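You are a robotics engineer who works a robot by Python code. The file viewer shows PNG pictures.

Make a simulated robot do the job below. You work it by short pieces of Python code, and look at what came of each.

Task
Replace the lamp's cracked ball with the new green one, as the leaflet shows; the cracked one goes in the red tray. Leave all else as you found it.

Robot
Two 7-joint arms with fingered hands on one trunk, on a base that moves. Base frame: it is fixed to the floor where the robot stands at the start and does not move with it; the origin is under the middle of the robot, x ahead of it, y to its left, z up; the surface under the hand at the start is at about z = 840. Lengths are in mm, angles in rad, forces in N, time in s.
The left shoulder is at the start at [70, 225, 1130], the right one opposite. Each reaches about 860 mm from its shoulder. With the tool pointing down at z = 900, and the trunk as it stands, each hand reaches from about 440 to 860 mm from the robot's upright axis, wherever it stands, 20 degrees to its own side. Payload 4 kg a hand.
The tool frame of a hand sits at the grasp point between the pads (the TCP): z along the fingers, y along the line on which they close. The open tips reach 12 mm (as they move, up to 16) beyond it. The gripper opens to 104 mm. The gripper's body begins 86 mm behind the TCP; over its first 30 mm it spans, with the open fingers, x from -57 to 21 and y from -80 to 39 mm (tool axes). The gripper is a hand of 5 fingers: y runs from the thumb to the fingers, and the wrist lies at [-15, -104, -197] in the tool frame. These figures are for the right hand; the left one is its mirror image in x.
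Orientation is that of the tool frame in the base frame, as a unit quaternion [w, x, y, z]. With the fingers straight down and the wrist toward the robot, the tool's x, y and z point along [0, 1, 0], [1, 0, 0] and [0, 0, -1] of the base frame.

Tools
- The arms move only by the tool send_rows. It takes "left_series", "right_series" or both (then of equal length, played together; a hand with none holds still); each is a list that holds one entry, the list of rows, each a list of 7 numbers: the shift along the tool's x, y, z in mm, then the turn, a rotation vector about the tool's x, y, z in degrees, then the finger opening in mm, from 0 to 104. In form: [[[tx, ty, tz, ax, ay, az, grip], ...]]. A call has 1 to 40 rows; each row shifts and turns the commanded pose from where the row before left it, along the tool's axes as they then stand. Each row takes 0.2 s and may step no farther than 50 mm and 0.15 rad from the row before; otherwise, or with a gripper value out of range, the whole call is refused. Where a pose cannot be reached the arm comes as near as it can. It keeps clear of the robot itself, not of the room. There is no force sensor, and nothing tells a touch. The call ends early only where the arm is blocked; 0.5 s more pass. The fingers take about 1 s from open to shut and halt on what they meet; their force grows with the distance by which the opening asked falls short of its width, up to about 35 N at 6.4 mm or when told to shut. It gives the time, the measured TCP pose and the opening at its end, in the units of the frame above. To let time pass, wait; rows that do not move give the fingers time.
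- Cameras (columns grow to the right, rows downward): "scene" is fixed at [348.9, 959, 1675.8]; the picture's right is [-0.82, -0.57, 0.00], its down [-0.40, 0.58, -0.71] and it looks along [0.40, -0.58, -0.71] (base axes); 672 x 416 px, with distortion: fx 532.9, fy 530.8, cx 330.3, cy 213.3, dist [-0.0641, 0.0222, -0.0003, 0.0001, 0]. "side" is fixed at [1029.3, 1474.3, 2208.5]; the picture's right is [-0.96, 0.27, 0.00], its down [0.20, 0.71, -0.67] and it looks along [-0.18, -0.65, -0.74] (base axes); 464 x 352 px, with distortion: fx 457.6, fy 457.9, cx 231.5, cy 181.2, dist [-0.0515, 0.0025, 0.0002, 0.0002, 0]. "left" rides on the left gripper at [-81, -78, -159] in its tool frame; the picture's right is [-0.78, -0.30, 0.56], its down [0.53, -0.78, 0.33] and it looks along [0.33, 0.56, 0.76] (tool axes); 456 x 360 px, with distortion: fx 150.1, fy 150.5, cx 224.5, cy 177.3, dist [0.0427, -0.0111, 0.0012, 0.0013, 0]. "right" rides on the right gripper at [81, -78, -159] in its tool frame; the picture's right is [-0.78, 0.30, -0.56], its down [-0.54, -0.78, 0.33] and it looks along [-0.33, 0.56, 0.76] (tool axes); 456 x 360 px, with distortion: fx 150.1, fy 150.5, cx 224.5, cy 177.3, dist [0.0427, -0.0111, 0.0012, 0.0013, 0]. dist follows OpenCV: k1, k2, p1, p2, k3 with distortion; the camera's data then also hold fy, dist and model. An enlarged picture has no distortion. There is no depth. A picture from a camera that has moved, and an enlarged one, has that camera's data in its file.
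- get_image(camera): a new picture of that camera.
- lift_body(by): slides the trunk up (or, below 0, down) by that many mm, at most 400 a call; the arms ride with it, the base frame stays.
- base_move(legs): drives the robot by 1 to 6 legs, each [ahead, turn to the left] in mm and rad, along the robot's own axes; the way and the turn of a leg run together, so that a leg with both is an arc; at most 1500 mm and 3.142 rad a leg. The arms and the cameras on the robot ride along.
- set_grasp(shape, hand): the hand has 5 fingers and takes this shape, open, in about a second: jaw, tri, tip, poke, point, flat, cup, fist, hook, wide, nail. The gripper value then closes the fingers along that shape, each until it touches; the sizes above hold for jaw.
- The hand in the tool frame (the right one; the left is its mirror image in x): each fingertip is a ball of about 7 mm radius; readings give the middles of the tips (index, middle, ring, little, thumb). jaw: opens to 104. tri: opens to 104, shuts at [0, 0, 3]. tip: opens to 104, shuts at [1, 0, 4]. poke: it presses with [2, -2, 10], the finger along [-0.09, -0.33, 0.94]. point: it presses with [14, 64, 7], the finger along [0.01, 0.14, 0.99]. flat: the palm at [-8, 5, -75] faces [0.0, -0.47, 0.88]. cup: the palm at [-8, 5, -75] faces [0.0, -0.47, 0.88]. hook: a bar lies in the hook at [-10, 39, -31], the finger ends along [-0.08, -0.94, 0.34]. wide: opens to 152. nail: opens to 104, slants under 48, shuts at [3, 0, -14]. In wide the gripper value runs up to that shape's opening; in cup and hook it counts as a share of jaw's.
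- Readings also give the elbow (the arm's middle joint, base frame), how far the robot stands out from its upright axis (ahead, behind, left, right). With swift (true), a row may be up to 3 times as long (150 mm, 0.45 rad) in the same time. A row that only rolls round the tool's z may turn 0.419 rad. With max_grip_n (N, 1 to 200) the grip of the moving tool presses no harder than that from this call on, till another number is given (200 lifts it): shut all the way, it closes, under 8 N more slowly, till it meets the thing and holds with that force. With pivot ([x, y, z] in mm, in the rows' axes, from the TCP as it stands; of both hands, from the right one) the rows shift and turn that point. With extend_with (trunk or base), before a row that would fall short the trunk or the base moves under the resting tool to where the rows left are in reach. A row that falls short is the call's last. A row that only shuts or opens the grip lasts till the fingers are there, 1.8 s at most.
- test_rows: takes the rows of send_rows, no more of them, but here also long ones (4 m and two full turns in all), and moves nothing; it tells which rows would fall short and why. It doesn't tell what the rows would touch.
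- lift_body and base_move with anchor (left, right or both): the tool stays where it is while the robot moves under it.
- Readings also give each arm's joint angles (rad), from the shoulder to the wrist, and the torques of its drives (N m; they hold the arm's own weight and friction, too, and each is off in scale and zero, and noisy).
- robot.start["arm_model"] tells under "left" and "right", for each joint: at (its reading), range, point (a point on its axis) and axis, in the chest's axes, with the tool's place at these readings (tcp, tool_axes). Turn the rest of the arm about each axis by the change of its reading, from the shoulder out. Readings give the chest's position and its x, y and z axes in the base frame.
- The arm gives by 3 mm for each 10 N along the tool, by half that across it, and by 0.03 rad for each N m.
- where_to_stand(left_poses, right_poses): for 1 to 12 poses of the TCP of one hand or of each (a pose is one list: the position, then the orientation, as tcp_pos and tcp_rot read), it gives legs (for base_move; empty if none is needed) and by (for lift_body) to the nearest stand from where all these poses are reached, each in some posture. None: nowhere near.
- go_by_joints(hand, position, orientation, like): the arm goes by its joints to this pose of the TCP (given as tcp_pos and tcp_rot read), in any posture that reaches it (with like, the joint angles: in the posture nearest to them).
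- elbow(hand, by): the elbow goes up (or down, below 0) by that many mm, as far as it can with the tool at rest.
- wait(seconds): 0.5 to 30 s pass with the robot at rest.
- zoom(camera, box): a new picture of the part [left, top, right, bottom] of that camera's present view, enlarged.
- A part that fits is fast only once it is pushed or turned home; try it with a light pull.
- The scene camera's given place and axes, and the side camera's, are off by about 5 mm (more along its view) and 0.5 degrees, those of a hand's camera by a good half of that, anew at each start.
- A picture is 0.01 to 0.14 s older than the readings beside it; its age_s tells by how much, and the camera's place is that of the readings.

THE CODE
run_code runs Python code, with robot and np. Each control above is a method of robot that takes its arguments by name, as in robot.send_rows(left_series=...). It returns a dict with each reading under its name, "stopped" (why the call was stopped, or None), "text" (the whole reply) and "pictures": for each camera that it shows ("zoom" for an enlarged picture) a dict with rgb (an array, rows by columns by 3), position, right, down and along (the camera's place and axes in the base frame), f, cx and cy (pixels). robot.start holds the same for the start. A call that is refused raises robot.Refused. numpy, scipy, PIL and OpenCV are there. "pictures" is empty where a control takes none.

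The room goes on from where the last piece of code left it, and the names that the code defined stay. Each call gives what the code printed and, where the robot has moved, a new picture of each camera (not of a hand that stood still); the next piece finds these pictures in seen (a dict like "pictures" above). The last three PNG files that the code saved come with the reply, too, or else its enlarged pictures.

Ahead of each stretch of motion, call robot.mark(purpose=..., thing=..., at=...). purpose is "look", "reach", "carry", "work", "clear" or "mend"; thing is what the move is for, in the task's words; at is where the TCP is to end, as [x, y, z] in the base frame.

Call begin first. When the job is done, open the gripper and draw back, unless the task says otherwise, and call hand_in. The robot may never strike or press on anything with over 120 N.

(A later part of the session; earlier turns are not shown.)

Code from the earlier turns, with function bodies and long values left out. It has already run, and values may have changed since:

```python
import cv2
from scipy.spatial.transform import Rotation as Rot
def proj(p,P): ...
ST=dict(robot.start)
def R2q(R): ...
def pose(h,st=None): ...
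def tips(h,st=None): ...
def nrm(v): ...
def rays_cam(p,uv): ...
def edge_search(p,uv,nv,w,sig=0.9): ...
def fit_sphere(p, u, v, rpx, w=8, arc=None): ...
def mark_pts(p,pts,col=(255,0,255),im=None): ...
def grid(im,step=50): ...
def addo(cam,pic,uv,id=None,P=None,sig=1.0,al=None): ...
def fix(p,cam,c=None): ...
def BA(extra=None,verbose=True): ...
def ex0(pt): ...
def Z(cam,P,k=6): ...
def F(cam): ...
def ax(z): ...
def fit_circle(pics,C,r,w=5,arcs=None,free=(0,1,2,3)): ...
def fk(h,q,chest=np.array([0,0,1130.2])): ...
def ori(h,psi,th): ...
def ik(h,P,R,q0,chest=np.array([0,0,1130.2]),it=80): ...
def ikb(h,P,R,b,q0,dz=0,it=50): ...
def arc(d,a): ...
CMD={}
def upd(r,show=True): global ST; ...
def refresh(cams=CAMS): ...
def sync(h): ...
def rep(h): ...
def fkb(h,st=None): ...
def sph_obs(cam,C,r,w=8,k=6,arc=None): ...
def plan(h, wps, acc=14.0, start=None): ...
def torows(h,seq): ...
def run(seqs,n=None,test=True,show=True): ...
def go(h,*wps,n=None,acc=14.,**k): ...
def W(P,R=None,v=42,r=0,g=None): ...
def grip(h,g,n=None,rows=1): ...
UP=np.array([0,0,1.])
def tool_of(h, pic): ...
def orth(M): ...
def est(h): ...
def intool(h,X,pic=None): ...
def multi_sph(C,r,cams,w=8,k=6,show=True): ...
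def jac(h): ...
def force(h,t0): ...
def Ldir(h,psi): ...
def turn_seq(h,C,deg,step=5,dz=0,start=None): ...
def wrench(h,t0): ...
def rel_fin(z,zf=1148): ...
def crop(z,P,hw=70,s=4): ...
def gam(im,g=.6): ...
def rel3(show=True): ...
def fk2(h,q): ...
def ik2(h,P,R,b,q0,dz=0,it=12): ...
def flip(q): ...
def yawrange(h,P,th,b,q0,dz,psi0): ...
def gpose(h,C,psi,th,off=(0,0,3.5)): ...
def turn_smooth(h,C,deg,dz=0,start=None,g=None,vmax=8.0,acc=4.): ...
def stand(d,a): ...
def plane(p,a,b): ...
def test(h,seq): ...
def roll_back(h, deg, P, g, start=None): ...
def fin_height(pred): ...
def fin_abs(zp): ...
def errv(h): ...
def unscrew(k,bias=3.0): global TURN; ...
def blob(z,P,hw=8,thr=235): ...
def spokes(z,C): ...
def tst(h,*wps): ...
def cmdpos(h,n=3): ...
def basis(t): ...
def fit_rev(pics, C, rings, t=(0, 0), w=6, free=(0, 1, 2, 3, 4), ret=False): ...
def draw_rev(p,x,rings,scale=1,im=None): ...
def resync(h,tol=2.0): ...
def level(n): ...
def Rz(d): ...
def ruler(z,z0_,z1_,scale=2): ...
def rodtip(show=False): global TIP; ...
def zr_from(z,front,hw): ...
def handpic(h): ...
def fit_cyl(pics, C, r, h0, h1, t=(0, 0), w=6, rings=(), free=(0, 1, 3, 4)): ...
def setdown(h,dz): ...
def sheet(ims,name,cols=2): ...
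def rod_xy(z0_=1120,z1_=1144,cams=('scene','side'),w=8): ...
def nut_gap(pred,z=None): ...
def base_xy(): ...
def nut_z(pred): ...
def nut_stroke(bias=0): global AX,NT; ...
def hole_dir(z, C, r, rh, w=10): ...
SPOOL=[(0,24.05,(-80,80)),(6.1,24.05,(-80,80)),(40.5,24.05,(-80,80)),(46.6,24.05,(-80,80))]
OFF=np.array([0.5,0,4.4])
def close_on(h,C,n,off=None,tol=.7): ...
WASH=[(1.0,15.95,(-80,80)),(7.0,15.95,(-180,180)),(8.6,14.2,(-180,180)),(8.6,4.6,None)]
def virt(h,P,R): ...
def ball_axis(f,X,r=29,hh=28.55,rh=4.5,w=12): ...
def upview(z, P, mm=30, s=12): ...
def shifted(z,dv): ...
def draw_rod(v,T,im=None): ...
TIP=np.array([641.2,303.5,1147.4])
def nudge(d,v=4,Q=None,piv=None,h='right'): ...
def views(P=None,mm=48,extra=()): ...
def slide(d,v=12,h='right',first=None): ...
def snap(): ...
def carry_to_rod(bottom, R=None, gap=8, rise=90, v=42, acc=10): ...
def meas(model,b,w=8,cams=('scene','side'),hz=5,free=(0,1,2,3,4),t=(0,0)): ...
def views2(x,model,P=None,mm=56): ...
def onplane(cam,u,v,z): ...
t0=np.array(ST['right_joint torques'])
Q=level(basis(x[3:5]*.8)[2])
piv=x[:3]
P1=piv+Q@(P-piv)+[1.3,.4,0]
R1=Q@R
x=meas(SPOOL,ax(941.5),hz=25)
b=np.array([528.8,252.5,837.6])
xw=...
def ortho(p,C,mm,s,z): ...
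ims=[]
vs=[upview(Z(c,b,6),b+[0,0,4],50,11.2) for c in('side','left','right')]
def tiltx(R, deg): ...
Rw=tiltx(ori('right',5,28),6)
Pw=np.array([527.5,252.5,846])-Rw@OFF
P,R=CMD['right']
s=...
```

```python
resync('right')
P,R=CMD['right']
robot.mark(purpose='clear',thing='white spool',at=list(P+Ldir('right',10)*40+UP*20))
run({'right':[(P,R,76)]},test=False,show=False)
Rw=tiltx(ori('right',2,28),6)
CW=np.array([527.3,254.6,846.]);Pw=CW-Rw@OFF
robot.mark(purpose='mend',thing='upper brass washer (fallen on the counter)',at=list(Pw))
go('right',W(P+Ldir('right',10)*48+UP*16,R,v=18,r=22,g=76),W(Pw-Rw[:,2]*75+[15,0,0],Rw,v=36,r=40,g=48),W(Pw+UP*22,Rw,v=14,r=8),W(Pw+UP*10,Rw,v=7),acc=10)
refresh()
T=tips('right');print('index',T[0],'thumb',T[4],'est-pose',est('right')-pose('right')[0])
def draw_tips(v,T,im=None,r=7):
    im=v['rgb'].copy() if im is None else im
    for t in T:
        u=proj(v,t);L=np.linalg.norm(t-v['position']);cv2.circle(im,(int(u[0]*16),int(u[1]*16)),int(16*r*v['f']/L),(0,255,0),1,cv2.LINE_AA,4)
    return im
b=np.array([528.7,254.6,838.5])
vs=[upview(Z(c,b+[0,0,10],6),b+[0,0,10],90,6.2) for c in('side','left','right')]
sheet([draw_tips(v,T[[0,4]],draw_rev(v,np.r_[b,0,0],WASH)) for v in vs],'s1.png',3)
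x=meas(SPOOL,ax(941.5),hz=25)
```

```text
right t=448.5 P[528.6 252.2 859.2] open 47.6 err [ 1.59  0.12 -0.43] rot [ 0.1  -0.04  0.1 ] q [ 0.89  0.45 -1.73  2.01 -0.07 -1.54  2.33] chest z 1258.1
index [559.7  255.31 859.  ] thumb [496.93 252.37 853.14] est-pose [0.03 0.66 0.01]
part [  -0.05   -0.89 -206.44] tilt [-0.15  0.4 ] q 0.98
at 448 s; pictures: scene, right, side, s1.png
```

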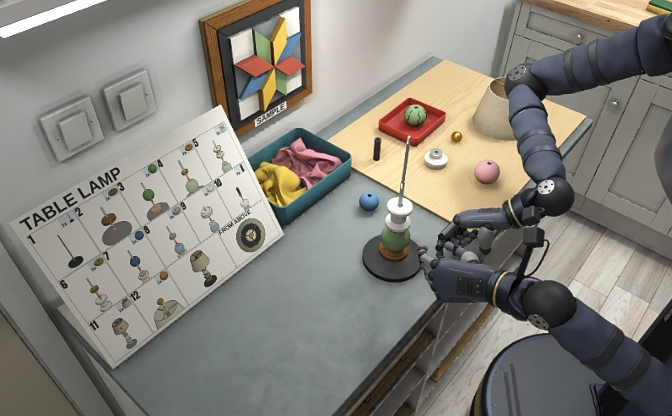

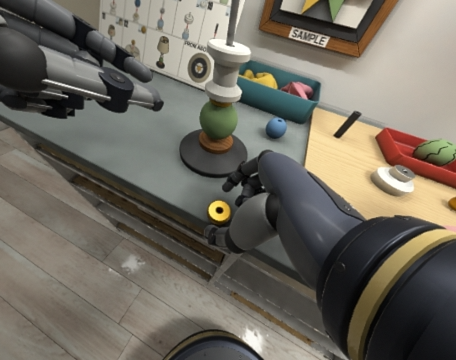

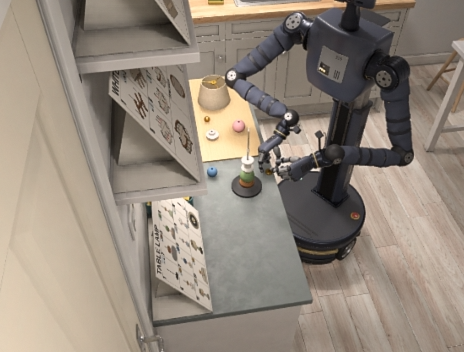

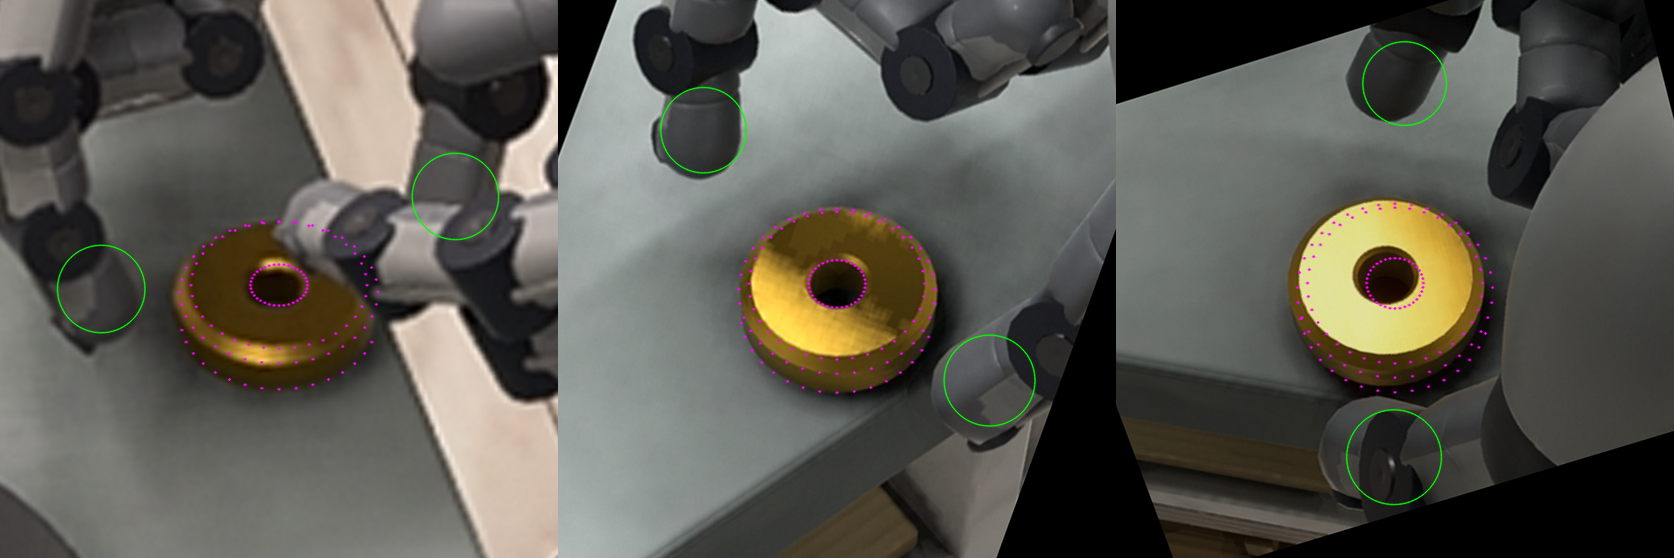

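```python
resync('right');t0=np.array(ST['right_joint torques']);e0=errv('right');P,R=CMD['right']
go('right',W(P+[-.8,-.6,-8],R,v=6,r=2),W(P+[-.8,-.6,-11.7],R,v=2.5),show=False)
print(e0,errv('right'),force('right',t0)[0])
refresh()
T=tips('right');print('index',T[0],'thumb',T[4],'est-pose',est('right')-pose('right')[0])
vs=[upview(Z(c,b+[0,0,6],6),b+[0,0,6],80,7) for c in('side','left','right')]
sheet([gam(draw_tips(v,T[[0,4]]+R[:,2]*2,draw_rev(v,np.r_[b,0,0],WASH)),.8) for v in vs],'s1.png',3)
```

```text
[ 1.88  0.19 -0.41] [1.51 0.22 0.13] [-1.08 -0.27 -1.57]
index [558.6  255.18 847.99] thumb [495.85 252.3  841.96] est-pose [ 0.01 -0.44 -0.22]
at 449 s; pictures: scene, right, side, s1.png
```

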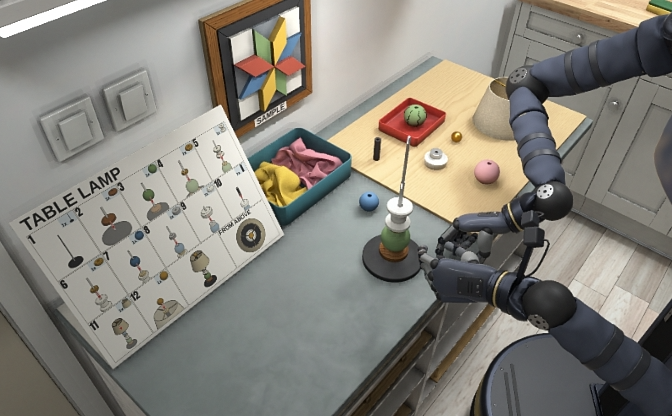

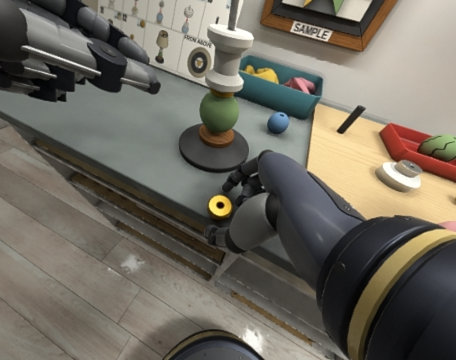

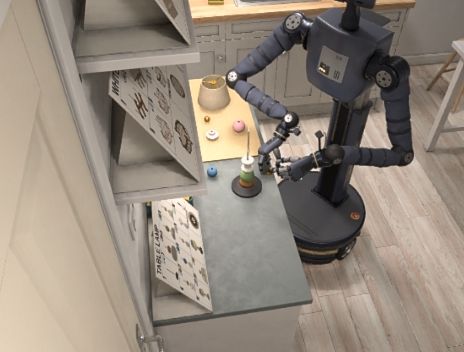

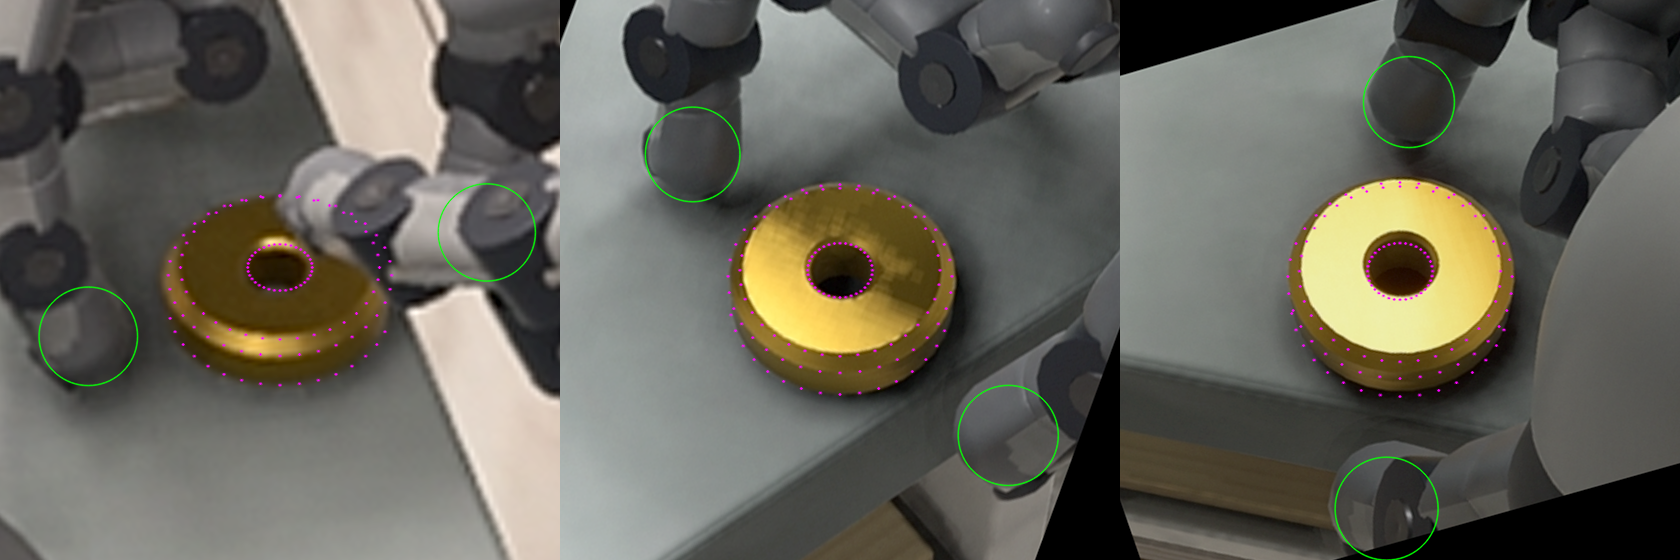

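```python
P,R=CMD['right']
run({'right':[(P-UP*.4,R,0)]},n=6,test=False)
refresh()
T=tips('right');print('index',T[0],'thumb',T[4],ST['right_fingertips'])
zz=[Z(c,b+[0,0,4],6) for c in ('left','right','side')];xw=fit_rev(zz,b+[-1,0,0],WASH,w=12);print(xw[:3],np.degrees(xw[3:]),fit_rev.q)
vs=[upview(Z(c,b+[0,0,6],6),b+[0,0,6],70,8) for c in('side','left','right')]
sheet([gam(draw_tips(v,T[[0,4]]+R[:,2]*2,draw_rev(v,xw,WASH)),.8) for v in vs],'s1.png',3)
```

```text
right t=450.5 P[528.7 251.4 849.4] open 35.5 err [ 2.49 -0.08  1.87] rot [ 0.19 -0.43  0.  ] q [ 0.86  0.44 -1.74  1.98 -0.1  -1.52  2.34] chest z 1258.2
index [554.88 254.2  848.59] thumb [501.83 252.43 843.55] [[-0.1, 26.0, 4.2], [-8.4, -3.6, -46.9], [-25.3, -6.4, -54.9], [-36.0, -8.2, -62.2], [0.4, -27.3, 3.4]]
[529.38 254.22 837.8 ] [-3.02 -0.47] 0.5996186844613918
at 450 s; pictures: scene, right, side, s1.png
```

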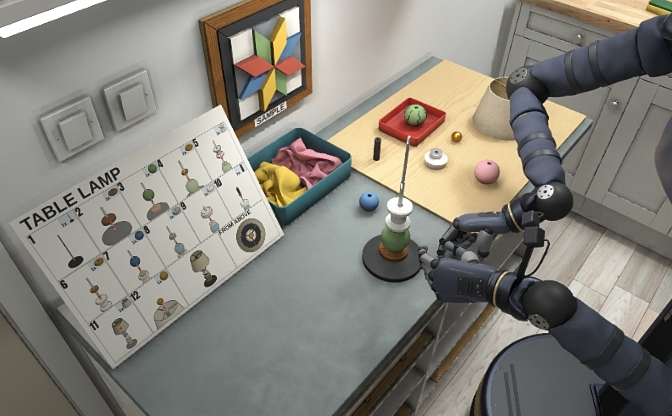

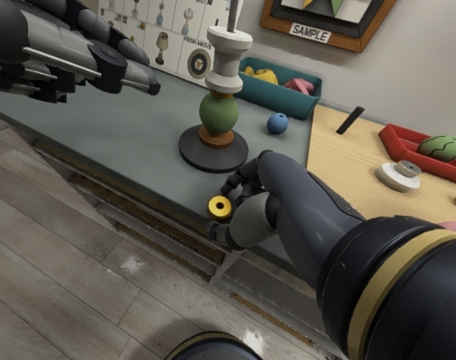

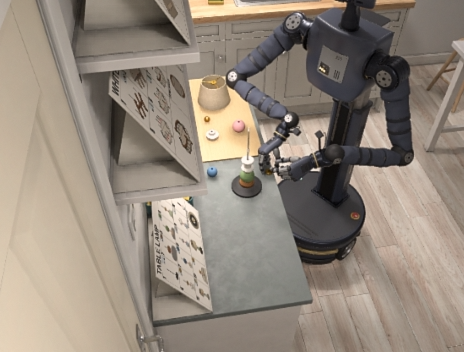

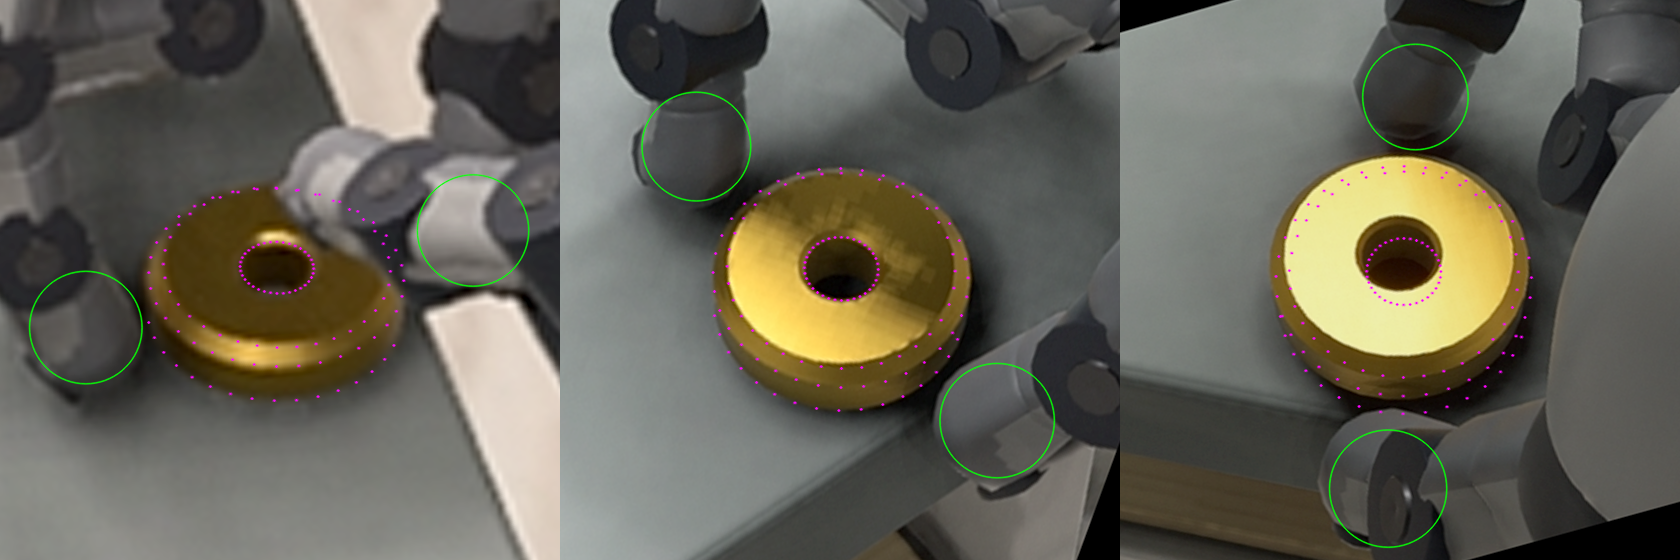

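```python
P,R=CMD['right']
run({'right':[(P+[-1.5,0,.6],R,0),(P+[-3,0,1.1],R,0),(P+[-3,0,1.1],R,0),(P+[-3,0,1.1],R,0)]},n=7,test=False)
refresh()
T=tips('right');print('index',T[0],'thumb',T[4],ST['right_fingertips'])
zz=[Z(c,b+[0,0,4],6) for c in ('left','side')];xw=fit_rev(zz,b+[-2,0,0],WASH,w=14);print(xw[:3],np.degrees(xw[3:]),fit_rev.q)
vs=[upview(Z(c,b+[0,0,6],6),b+[0,0,6],70,8) for c in('side','left','right')]
sheet([gam(draw_tips(v,T[[0,4]]+R[:,2]*2,draw_rev(v,xw,WASH)),.8) for v in vs],'s1.png',3)
```

```text
right t=451.8 P[524.4 252.7 849.9] open 23.9 err [1.19 1.22 1.27] rot [ 0.19 -0.43  0.  ] q [ 0.86  0.44 -1.74  1.99 -0.1  -1.53  2.34] chest z 1258.1
index [540.81 256.17 848.87] thumb [498.6  252.97 843.74] [[1.2, 16.3, 3.9], [-9.3, -4.0, -50.4], [-25.1, -6.3, -59.0], [-36.5, -7.8, -65.1], [-0.5, -26.3, 3.4]]
[522.66 254.15 838.27] [-2.92  0.3 ] 0.7428940568475452
at 452 s; pictures: scene, right, side, s1.png
```

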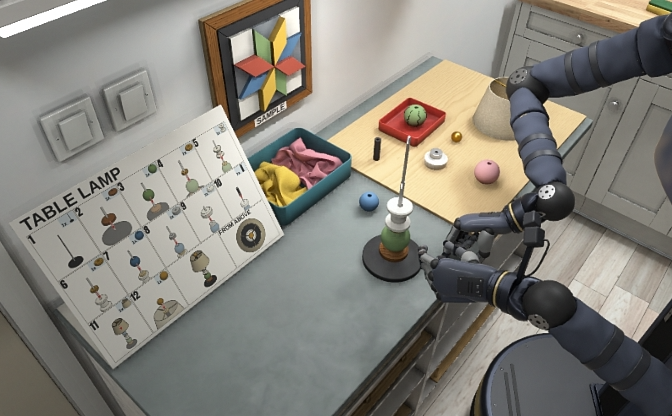

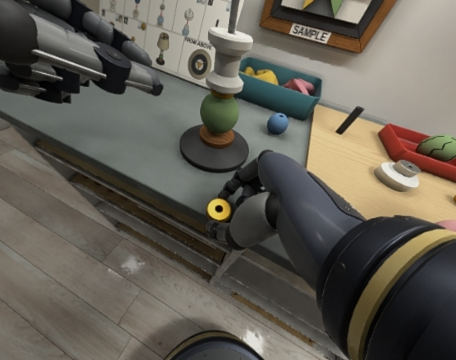

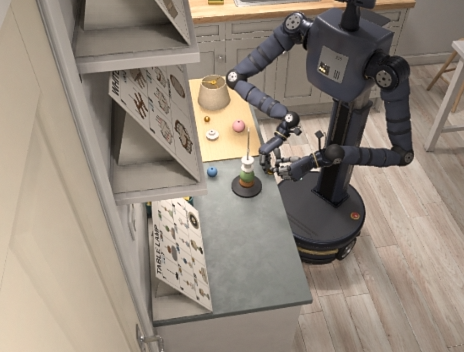

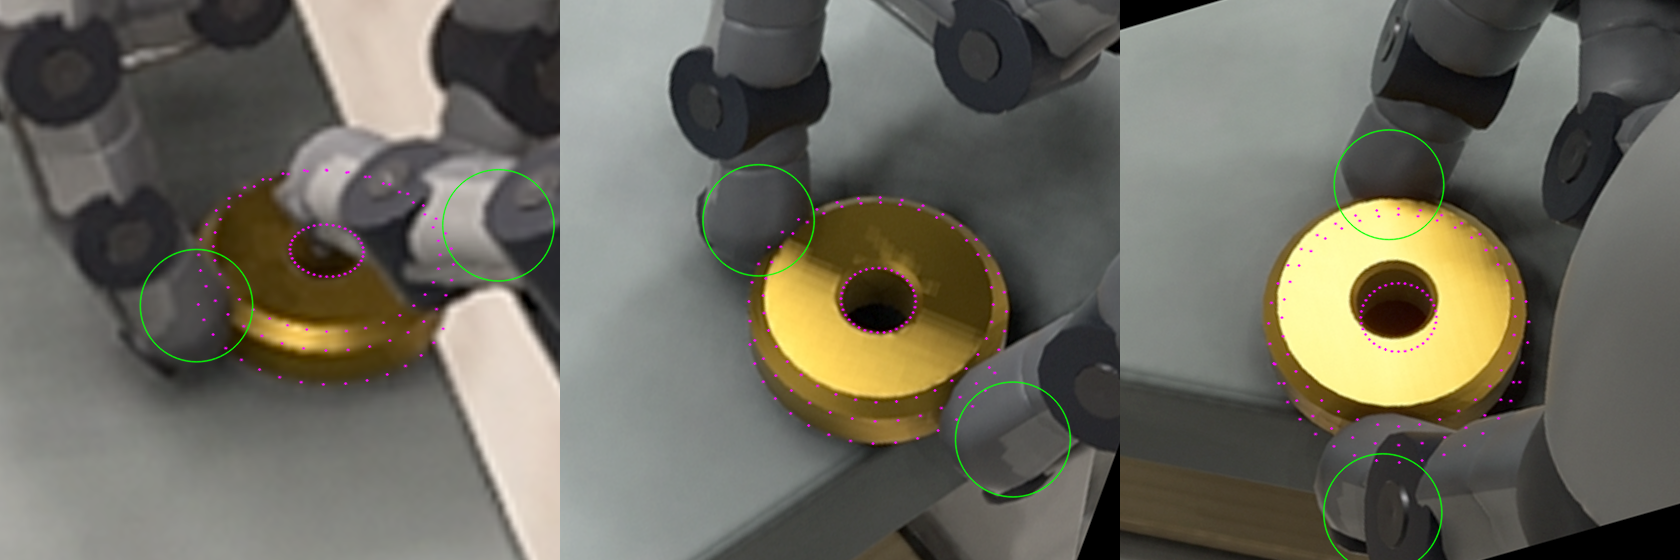

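```python
P,R=CMD['right'];rel0=R.T@(xw[:3]-est('right'))
go('right',W(P+[1,0,11],R,v=4,r=4),W(P+[36,-18,15],R,v=12),acc=5,n=8)
refresh()
T=tips('right');print('index',T[0],'thumb',T[4],ST['right_fingertips'])
b=est('right')+R@rel0;print('pred',b)
zz=[Z(c,b+[0,0,4],6) for c in ('left','side','scene')];xw=fit_rev(zz,b,WASH,w=12,t=xw[3:]);print(xw[:3],np.degrees(xw[3:]),fit_rev.q)
vs=[upview(Z(c,b+[0,0,6],6),b+[0,0,6],70,8) for c in('scene','side','left','right')]
sheet([gam(draw_tips(v,T[[0,4]]+R[:,2]*2,draw_rev(v,xw,WASH)),.8) for v in vs],'s1.png',2)
```

```text
right t=453.5 P[560.1 232.8 863.8] open 23.4 err [ 0.89 -0.68  0.17] rot [-0.08  0.14  0.05] q [ 0.91  0.55 -1.71  2.03 -0.05 -1.45  2.32] chest z 1260.8
index [576.41 235.17 861.88] thumb [534.24 233.02 857.89] [[-0.1, 16.1, 4.0], [-7.9, -2.9, -55.8], [-25.8, -4.6, -61.9], [-37.3, -5.7, -67.4], [-0.5, -26.3, 3.4]]
pred [557.26 234.65 852.47]
[555.65 234.33 850.94] [-1.63 -1.34] 0.6467889908256881
at 454 s; pictures: scene, right, side, s1.png
```

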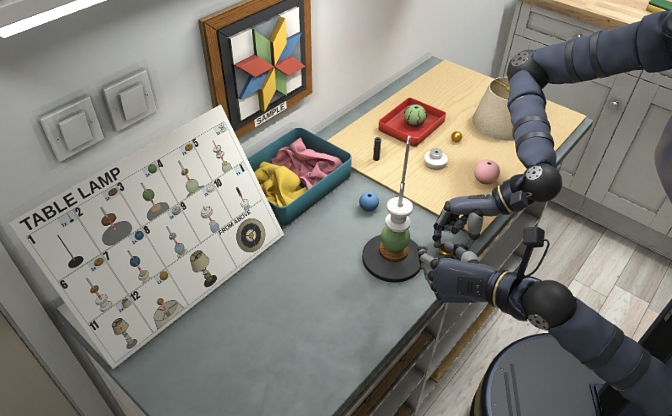

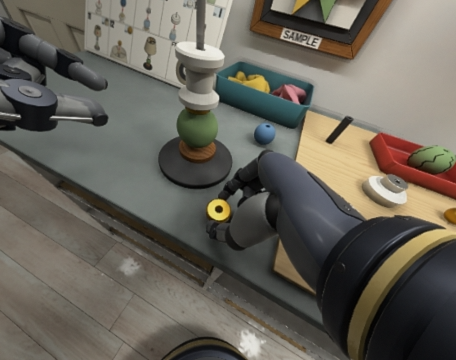

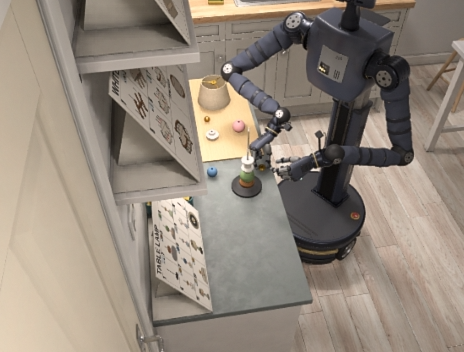

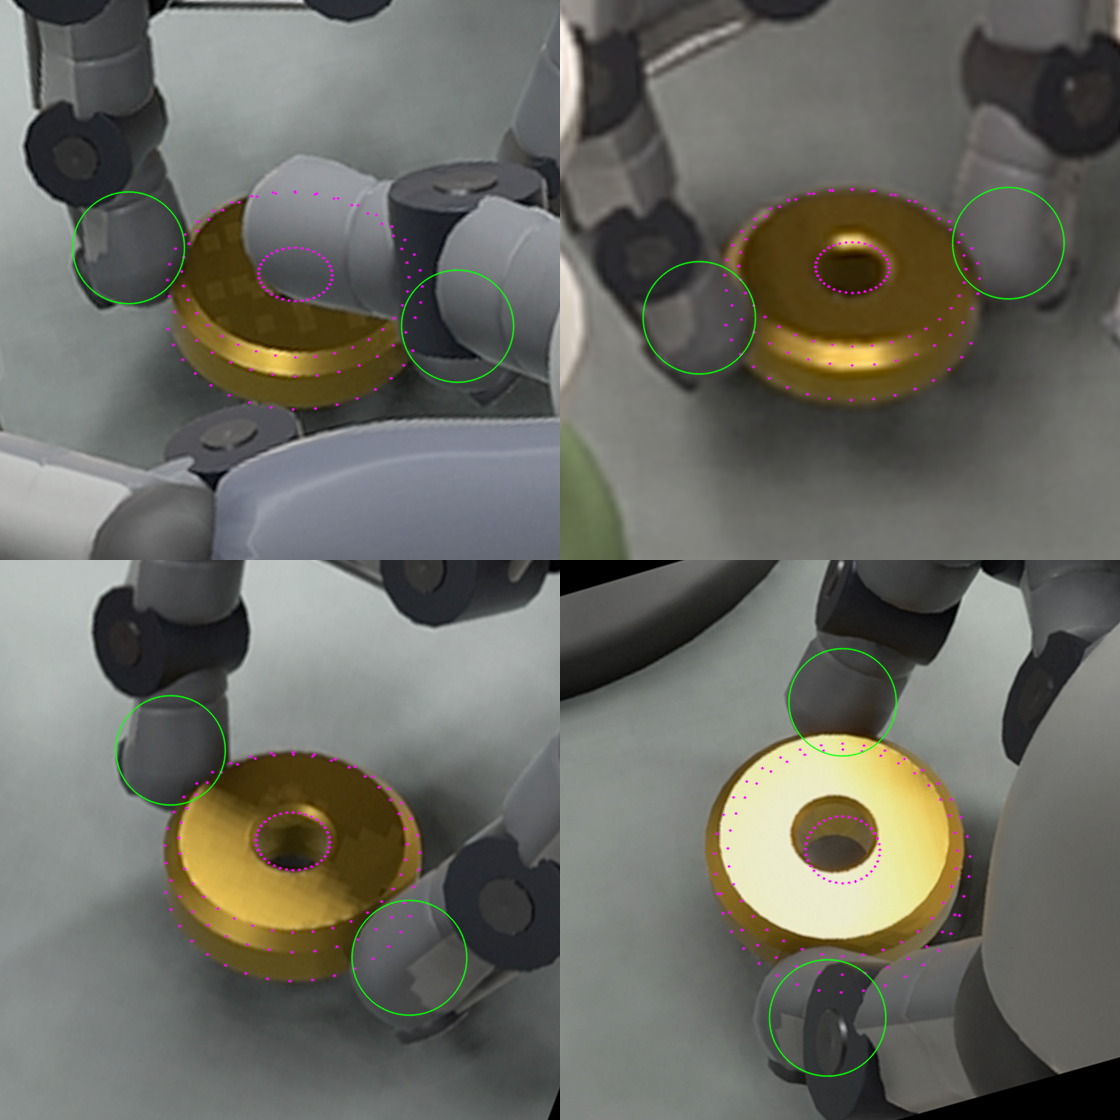

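```python
robot.mark(purpose='carry',thing='upper brass washer',at=[644,303,1003])
R1=Rz(6)@level(basis(np.radians([-1.8,-.8]))[2])@CMD['right'][1] if callable(Rz) else None
print(np.round(Rz(6),3))
b=carry_to_rod(xw[:3],R=R1,gap=9,v=38,acc=8)
print(b-TIP,ST['right_fingertips'])
x=meas(WASH,b,w=14);x=meas(WASH,x[:3],w=6);vs=views2(x,WASH)
```

```text
[[ 0.99 -0.1   0.  ]
 [ 0.1   0.99  0.  ]
 [ 0.    0.    1.  ]]
right t=457.1 P[ 645.9  302.6 1170.4] open 22.8 err [ 1.65 -0.58  1.09] rot [ 0.42  0.06 -0.29] q [ 1.45  0.47 -1.2   1.93  0.78 -1.59  1.8 ] chest z 1256.4
[0.05 0.49 9.26] [[0.1, 15.8, 5.2], [-7.9, -2.9, -55.8], [-25.8, -4.7, -63.3], [-36.6, -6.5, -68.5], [-0.5, -26.3, 3.4]]
part [ 0.25  0.03 11.96] tilt [0.81 0.97] q 0.62
part [ 0.19  0.07 12.04] tilt [0.96 1.03] q 0.60
at 457 s; pictures: scene, right, side, s1.png
```

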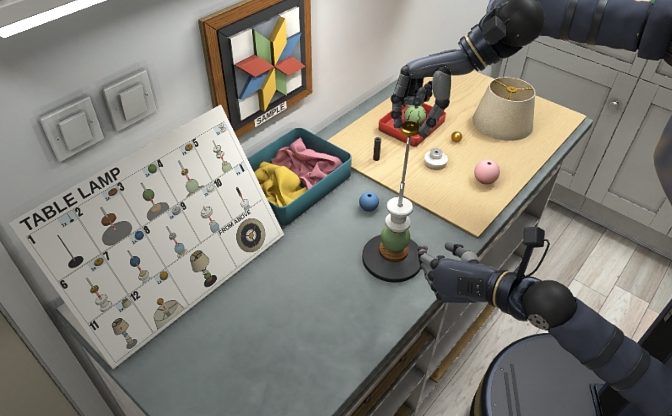

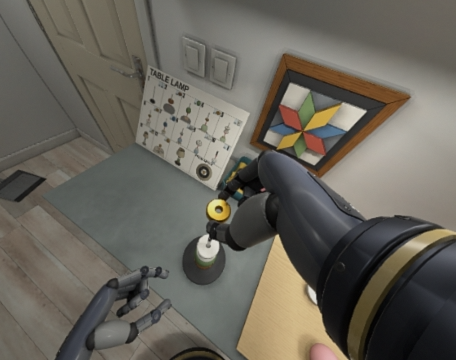

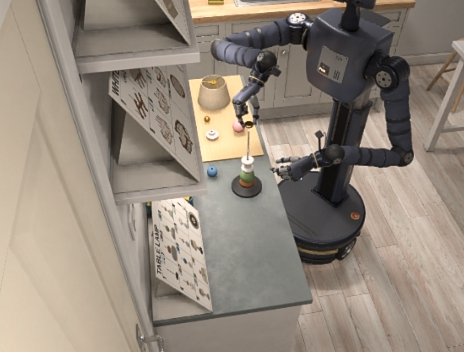

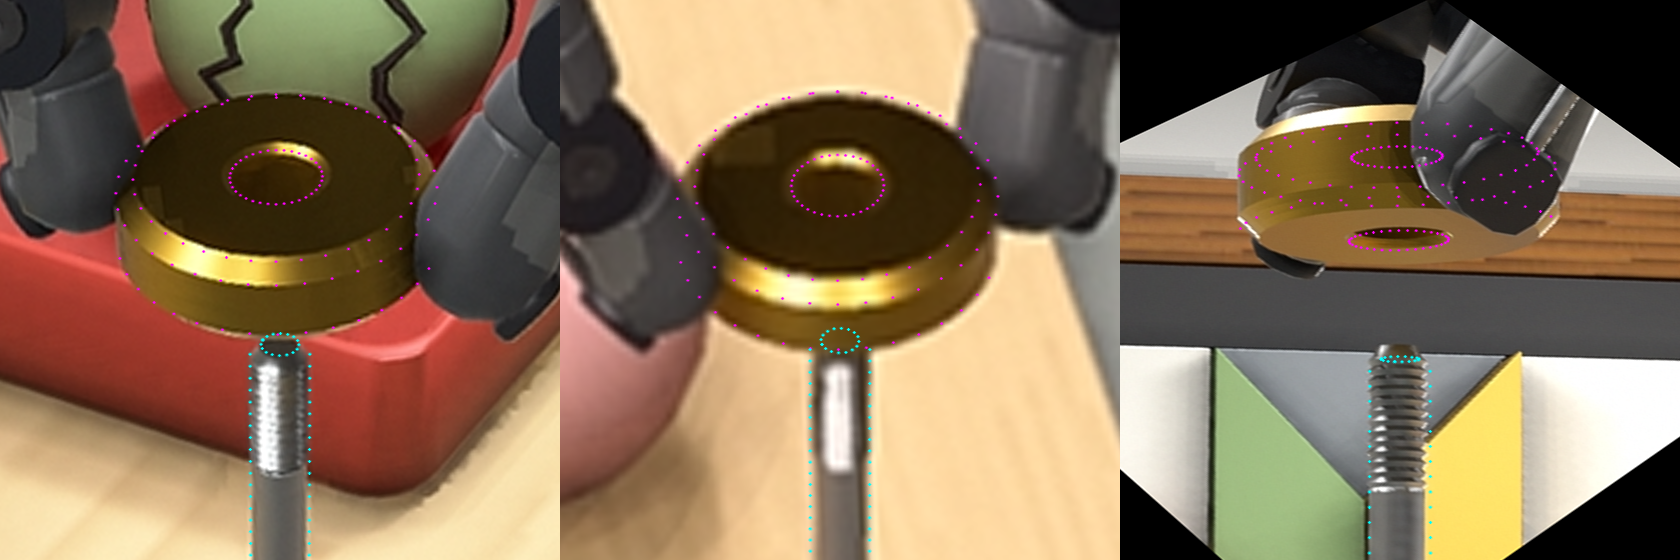

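```python
P,R=CMD['right'];t0=np.array(ST['right_joint torques'])
go('right',W(P+[-.1,0,-6],R,v=5,r=2),W(P+[-.1,0,-18],R,v=4,r=3),W(P+[-.2,.3,-101],R,v=16,r=4),W(P+[-.2,.3,-120],R,v=5,r=3),W(P+[-.3,0,-158],R,v=12,r=3),W(P+[-.3,0,-165],R,v=3),acc=6,show=False)
print(errv('right'),force('right',t0)[0])
refresh();x=meas(WASH,ax(994),w=10,free=(0,1,2));print(rod_xy(1100,1144)[:2],base_xy())
vs=[upview(Z(c,ax(994),6),ax(994),70,8) for c in('scene','side','left')]
sheet([draw_rev(v,x,WASH) for v in vs],'s1.png',3)
X,fs=multi_sph(np.array([760.8,206,857.5]),21.9,('scene','side'));print(X)
```

```text
[ 0.41 -1.15 -0.43] [-3.52 -3.96  0.64]
part [  -0.14    0.26 -155.67] tilt [0. 0.] q 0.62
(array([641.23, 303.56]), np.float64(0.5729166666666666)) [641.14 303.98]
  scene 111 [758.65 208.25 859.54] res [-0.   -0.17  0.15]
  side 117 [761.01 210.33 860.55] res [ 0.    0.42 -0.39]
[760.12 205.73 856.49]
at 461 s; pictures: scene, right, side, s1.png
```

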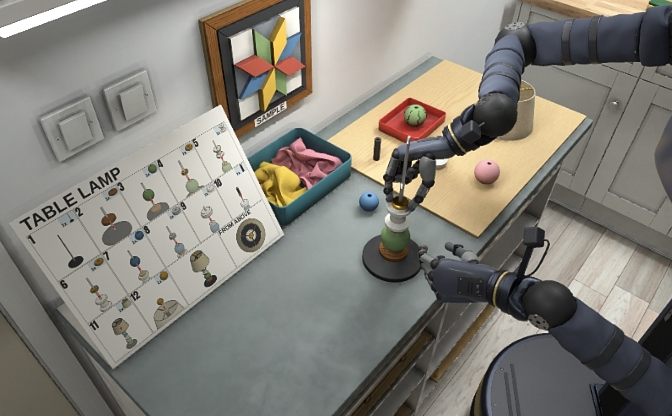

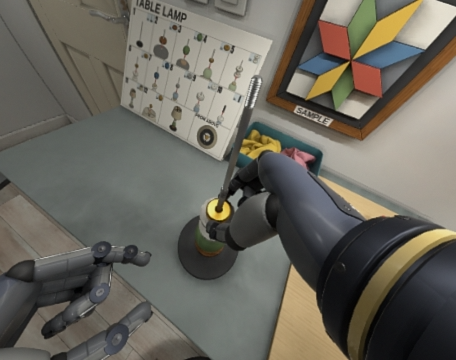

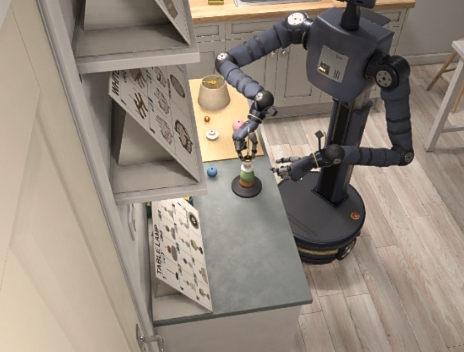

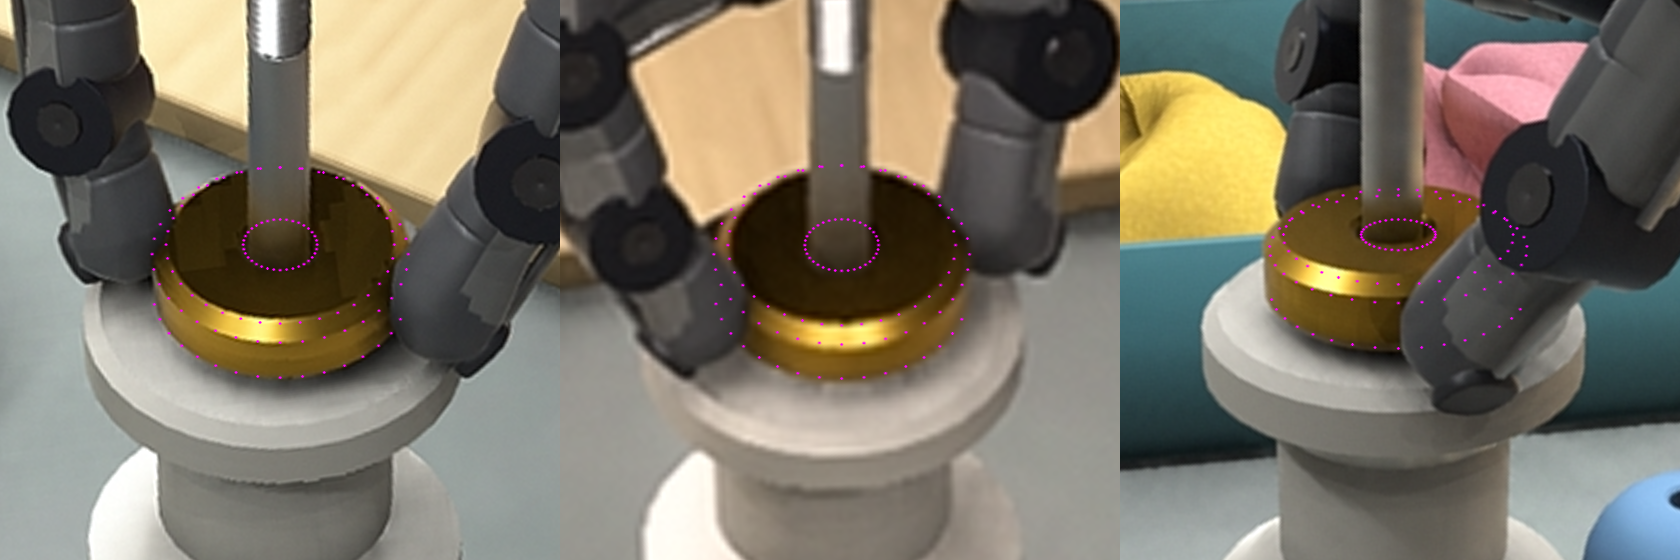

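```python
resync('right')
P,R=CMD['right']
robot.mark(purpose='clear',thing='upper brass washer',at=list(P+Ldir('right',10)*40+UP*20))
run({'right':[(P,R,54)]},test=False,show=False)
OFF2=np.array([.5,0,6.2])
CB=np.array([760.3,205.8,856.2]);Rg=tiltx(ori('right',10,29),1.5);Pg=CB-Rg@OFF2
robot.mark(purpose='reach',thing='blue ball',at=list(Pg))
go('right',W(P+Ldir('right',10)*48+UP*14,R,v=18,r=22,g=54),W(Pg-Rg[:,2]*70,Rg,v=40,r=35,g=68),W(Pg-Rg[:,2]*8,Rg,v=14,r=4),W(Pg,Rg,v=6),acc=12)
refresh()
X,fs=multi_sph(CB,21.9,('scene','side'));print(X)
T=tips('right');print('index',T[0]+Rg[:,2]*2,'thumb',T[4]+Rg[:,2]*2,'pinch',est('right')+Rg@OFF2)
xw=meas(WASH,ax(990),w=8,free=(0,1,2))
vs=[upview(Z(c,CB,6),CB,100,5.6) for c in('scene','side','right')]
sheet([draw_tips(v,T[[0,4]]+Rg[:,2]*2) for v in vs],'s1.png',3)
```

```text
right t=465.9 P[762.1 200.8 860.3] open 66.5 err [ 1.34 -1.59 -1.08] rot [ 0.24 -0.12 -0.11] q [ 0.96  0.75 -1.42  1.56  0.41 -0.7   1.75] chest z 1261.2
  scene 105 [758.72 208.11 859.4 ] res [-0.   -0.2   0.18]
  side 111 [761.82 213.69 863.94] res [ 0.01  0.49 -0.46]
[760.21 205.58 856.27]
index [802.16 211.   856.62] thumb [721.   196.29 854.83] pinch [761.64 204.42 856.04]
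part [   1.05    0.2  -157.07] tilt [0. 0.] q 0.64
at 466 s; pictures: scene, right, side, s1.png
```

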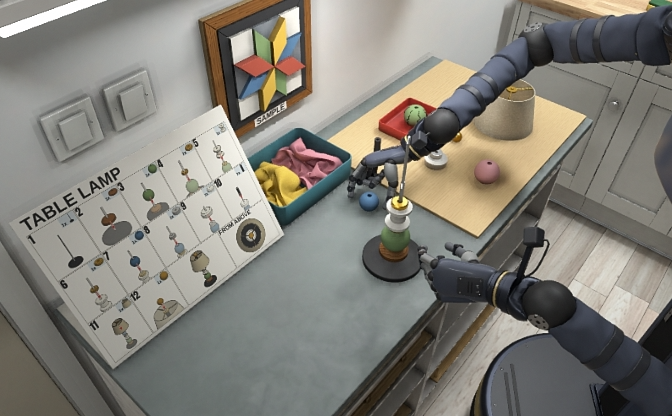

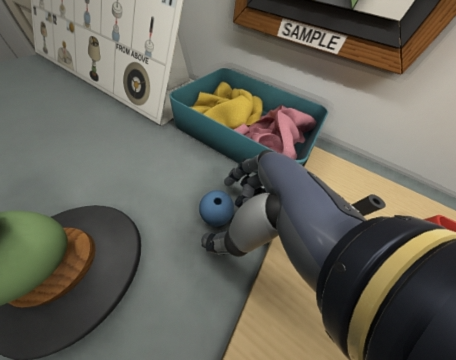

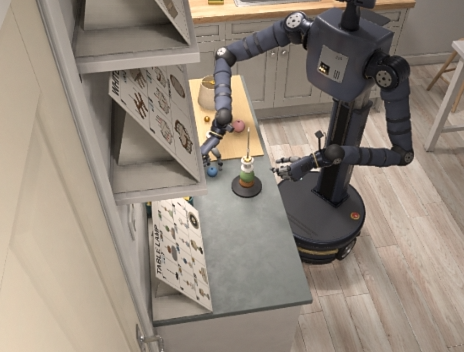

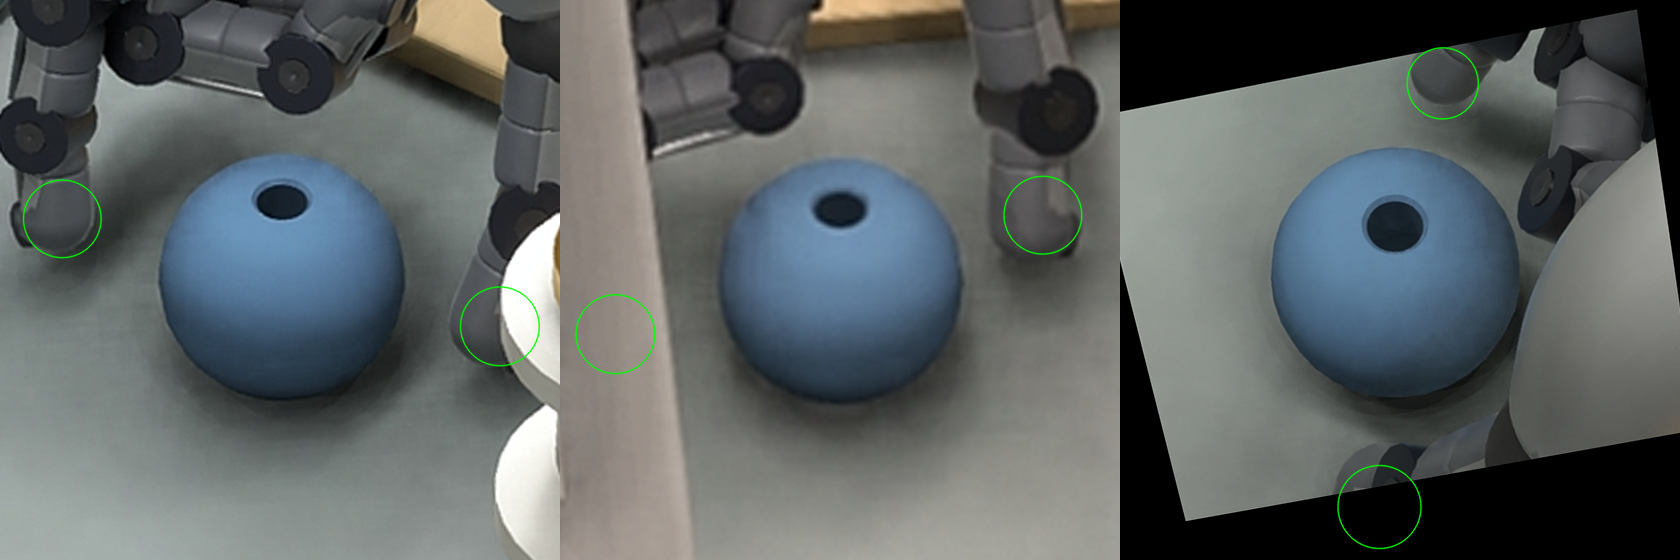

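```python
close_on('right',[759.6,205.8,855.8],10,off=OFF2)
refresh()
X,fs=multi_sph(CB,21.9,('scene','side'));print(X)
ims=[]
for f in fs:
    n_,im=ball_axis(f,X,r=21.9,hh=21.2,rh=5.0);print(f['cam'],np.degrees(n_[:2]));ims.append(im)
vs=[upview(Z(c,CB,6),CB,80,7) for c in('scene','side','right')]
sheet([v['rgb'] for v in vs],'s1.png',3);print(est('right')+Rg@OFF2)
```

```text
centring [-2.04  1.38 -0.24]
right t=468.4 P[760.2 203.  859. ] open 37.7 err [ 1.48 -0.76 -2.14] rot [ 0.15 -0.01 -0.25] q [ 0.95  0.75 -1.42  1.57  0.4  -0.71  1.76] chest z 1261.2
   [0.3, 24.3, 3.9] [0.3, -27.7, 2.5]
  scene 94 [757.09 207.96 859.88] res [ 0.    0.05 -0.04]
  side 99 [747.11 151.36 799.85] res [-0.01 -0.12  0.12]
[758.54 205.22 857.01]
scene [-3.26  7.33]
side [ 1.63 10.77]
[759.41 205.81 854.28]
at 468 s; pictures: scene, right, side, s1.png
```

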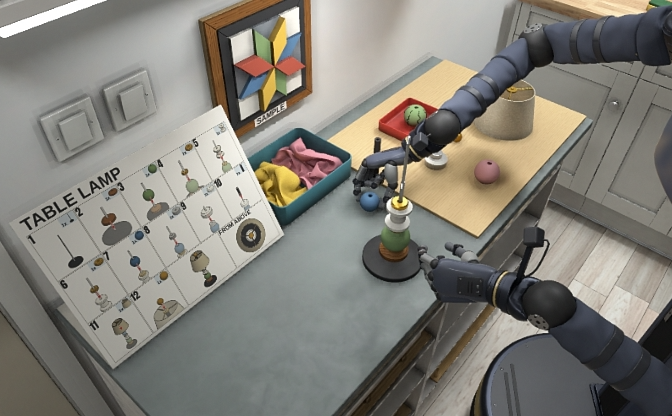

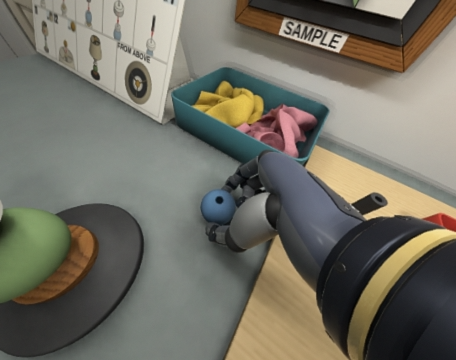

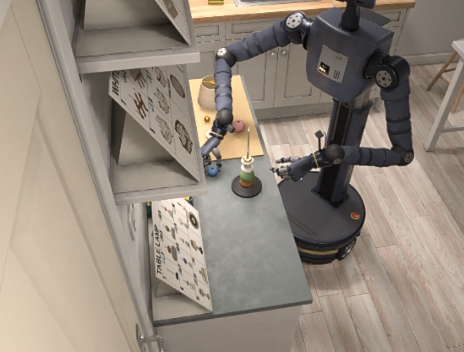

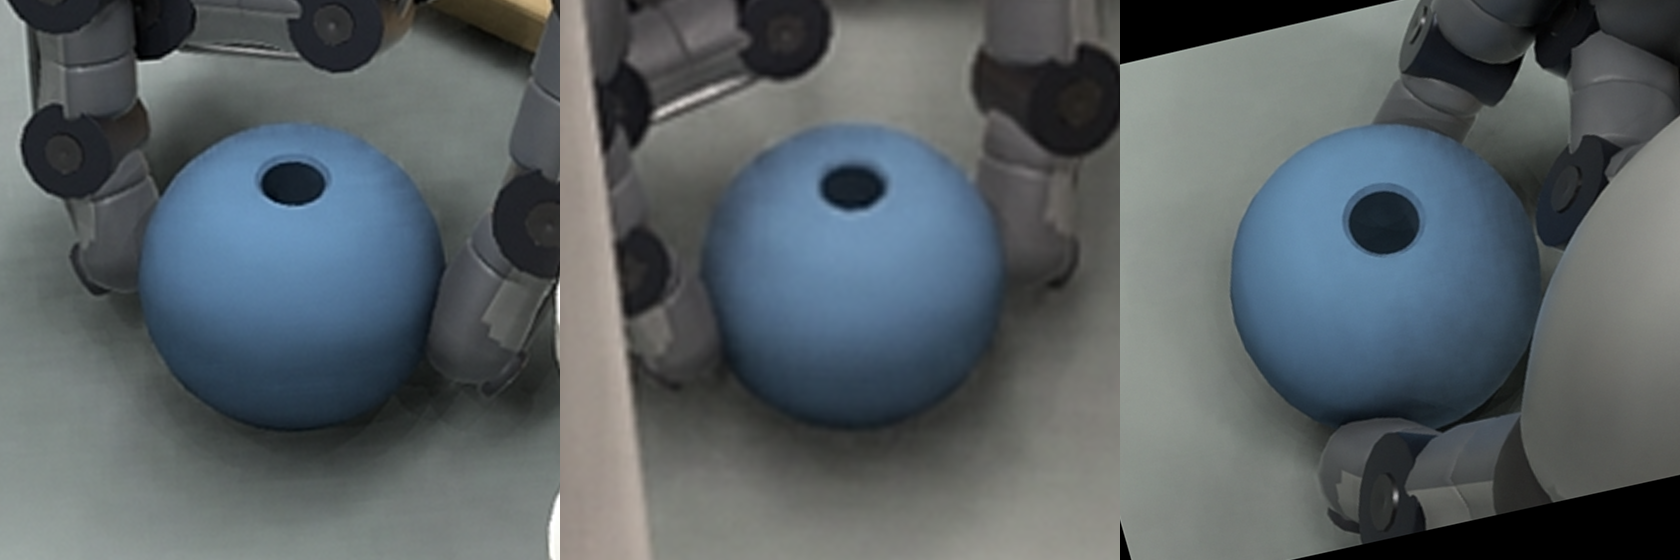

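```python
for f in fs:
    n_,im=ball_axis(f,X,r=21.9,hh=19.5,rh=4.7);print('upright ref',f['cam'],np.degrees(n_[:2]))
robot.mark(purpose='carry',thing='blue ball',at=[642,301,1022])
b=carry_to_rod(X-[0,0,19.5],gap=9,v=40,acc=9)
print(b-TIP,ST['right_fingertips'])
def blue_meas(C,w=12):
    X,fs=multi_sph(C,21.9,('scene','side'),w=w);ns=[]
    for f in fs:
        n_,im=ball_axis(f,X,r=21.9,hh=19.5,rh=4.7);print(f['cam'],np.degrees(n_[:2]));ns.append(n_)
    n_=nrm(ns[0]);bt=X-19.5*n_;print('centre',X-TIP,'bottom',bt-TIP)
    return X,n_,bt
X,n_,bt=blue_meas(b+[0,0,19.5])
xb=np.r_[bt,n_[:2]/n_[2]];BLUE=[(0,4.7,None),(39,4.7,None)]
vs=views2(xb,BLUE,P=TIP+[0,0,22],mm=70)
```

```text
upright ref scene [-1.92  3.19]
upright ref side [0.84 7.13]
right t=472.2 P[ 640.6  300.2 1179.3] open 36.4 err [-0.43 -1.48  0.96] rot [ 0.24 -0.12 -0.11] q [ 1.53  0.53 -1.27  1.93  0.89 -1.49  1.83] chest z 1261.5
[-2.1  -0.28  9.11] [[0.3, 24.3, 3.9], [-9.2, -1.2, -57.5], [-24.9, -5.0, -65.3], [-36.9, -5.7, -70.4], [0.3, -27.7, 2.5]]
  scene 105 [ 639.58  304.46 1177.95] res [-0.02 -0.08  0.1 ]
  side 112 [ 638.12  297.45 1171.31] res [ 0.05  0.2  -0.25]
scene [-1.27  4.55]
side [2.38 3.12]
centre [-1.09 -0.11 29.58] bottom [-0.66 -1.66 10.15]
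at 472 s; pictures: scene, right, side, s1.png
```

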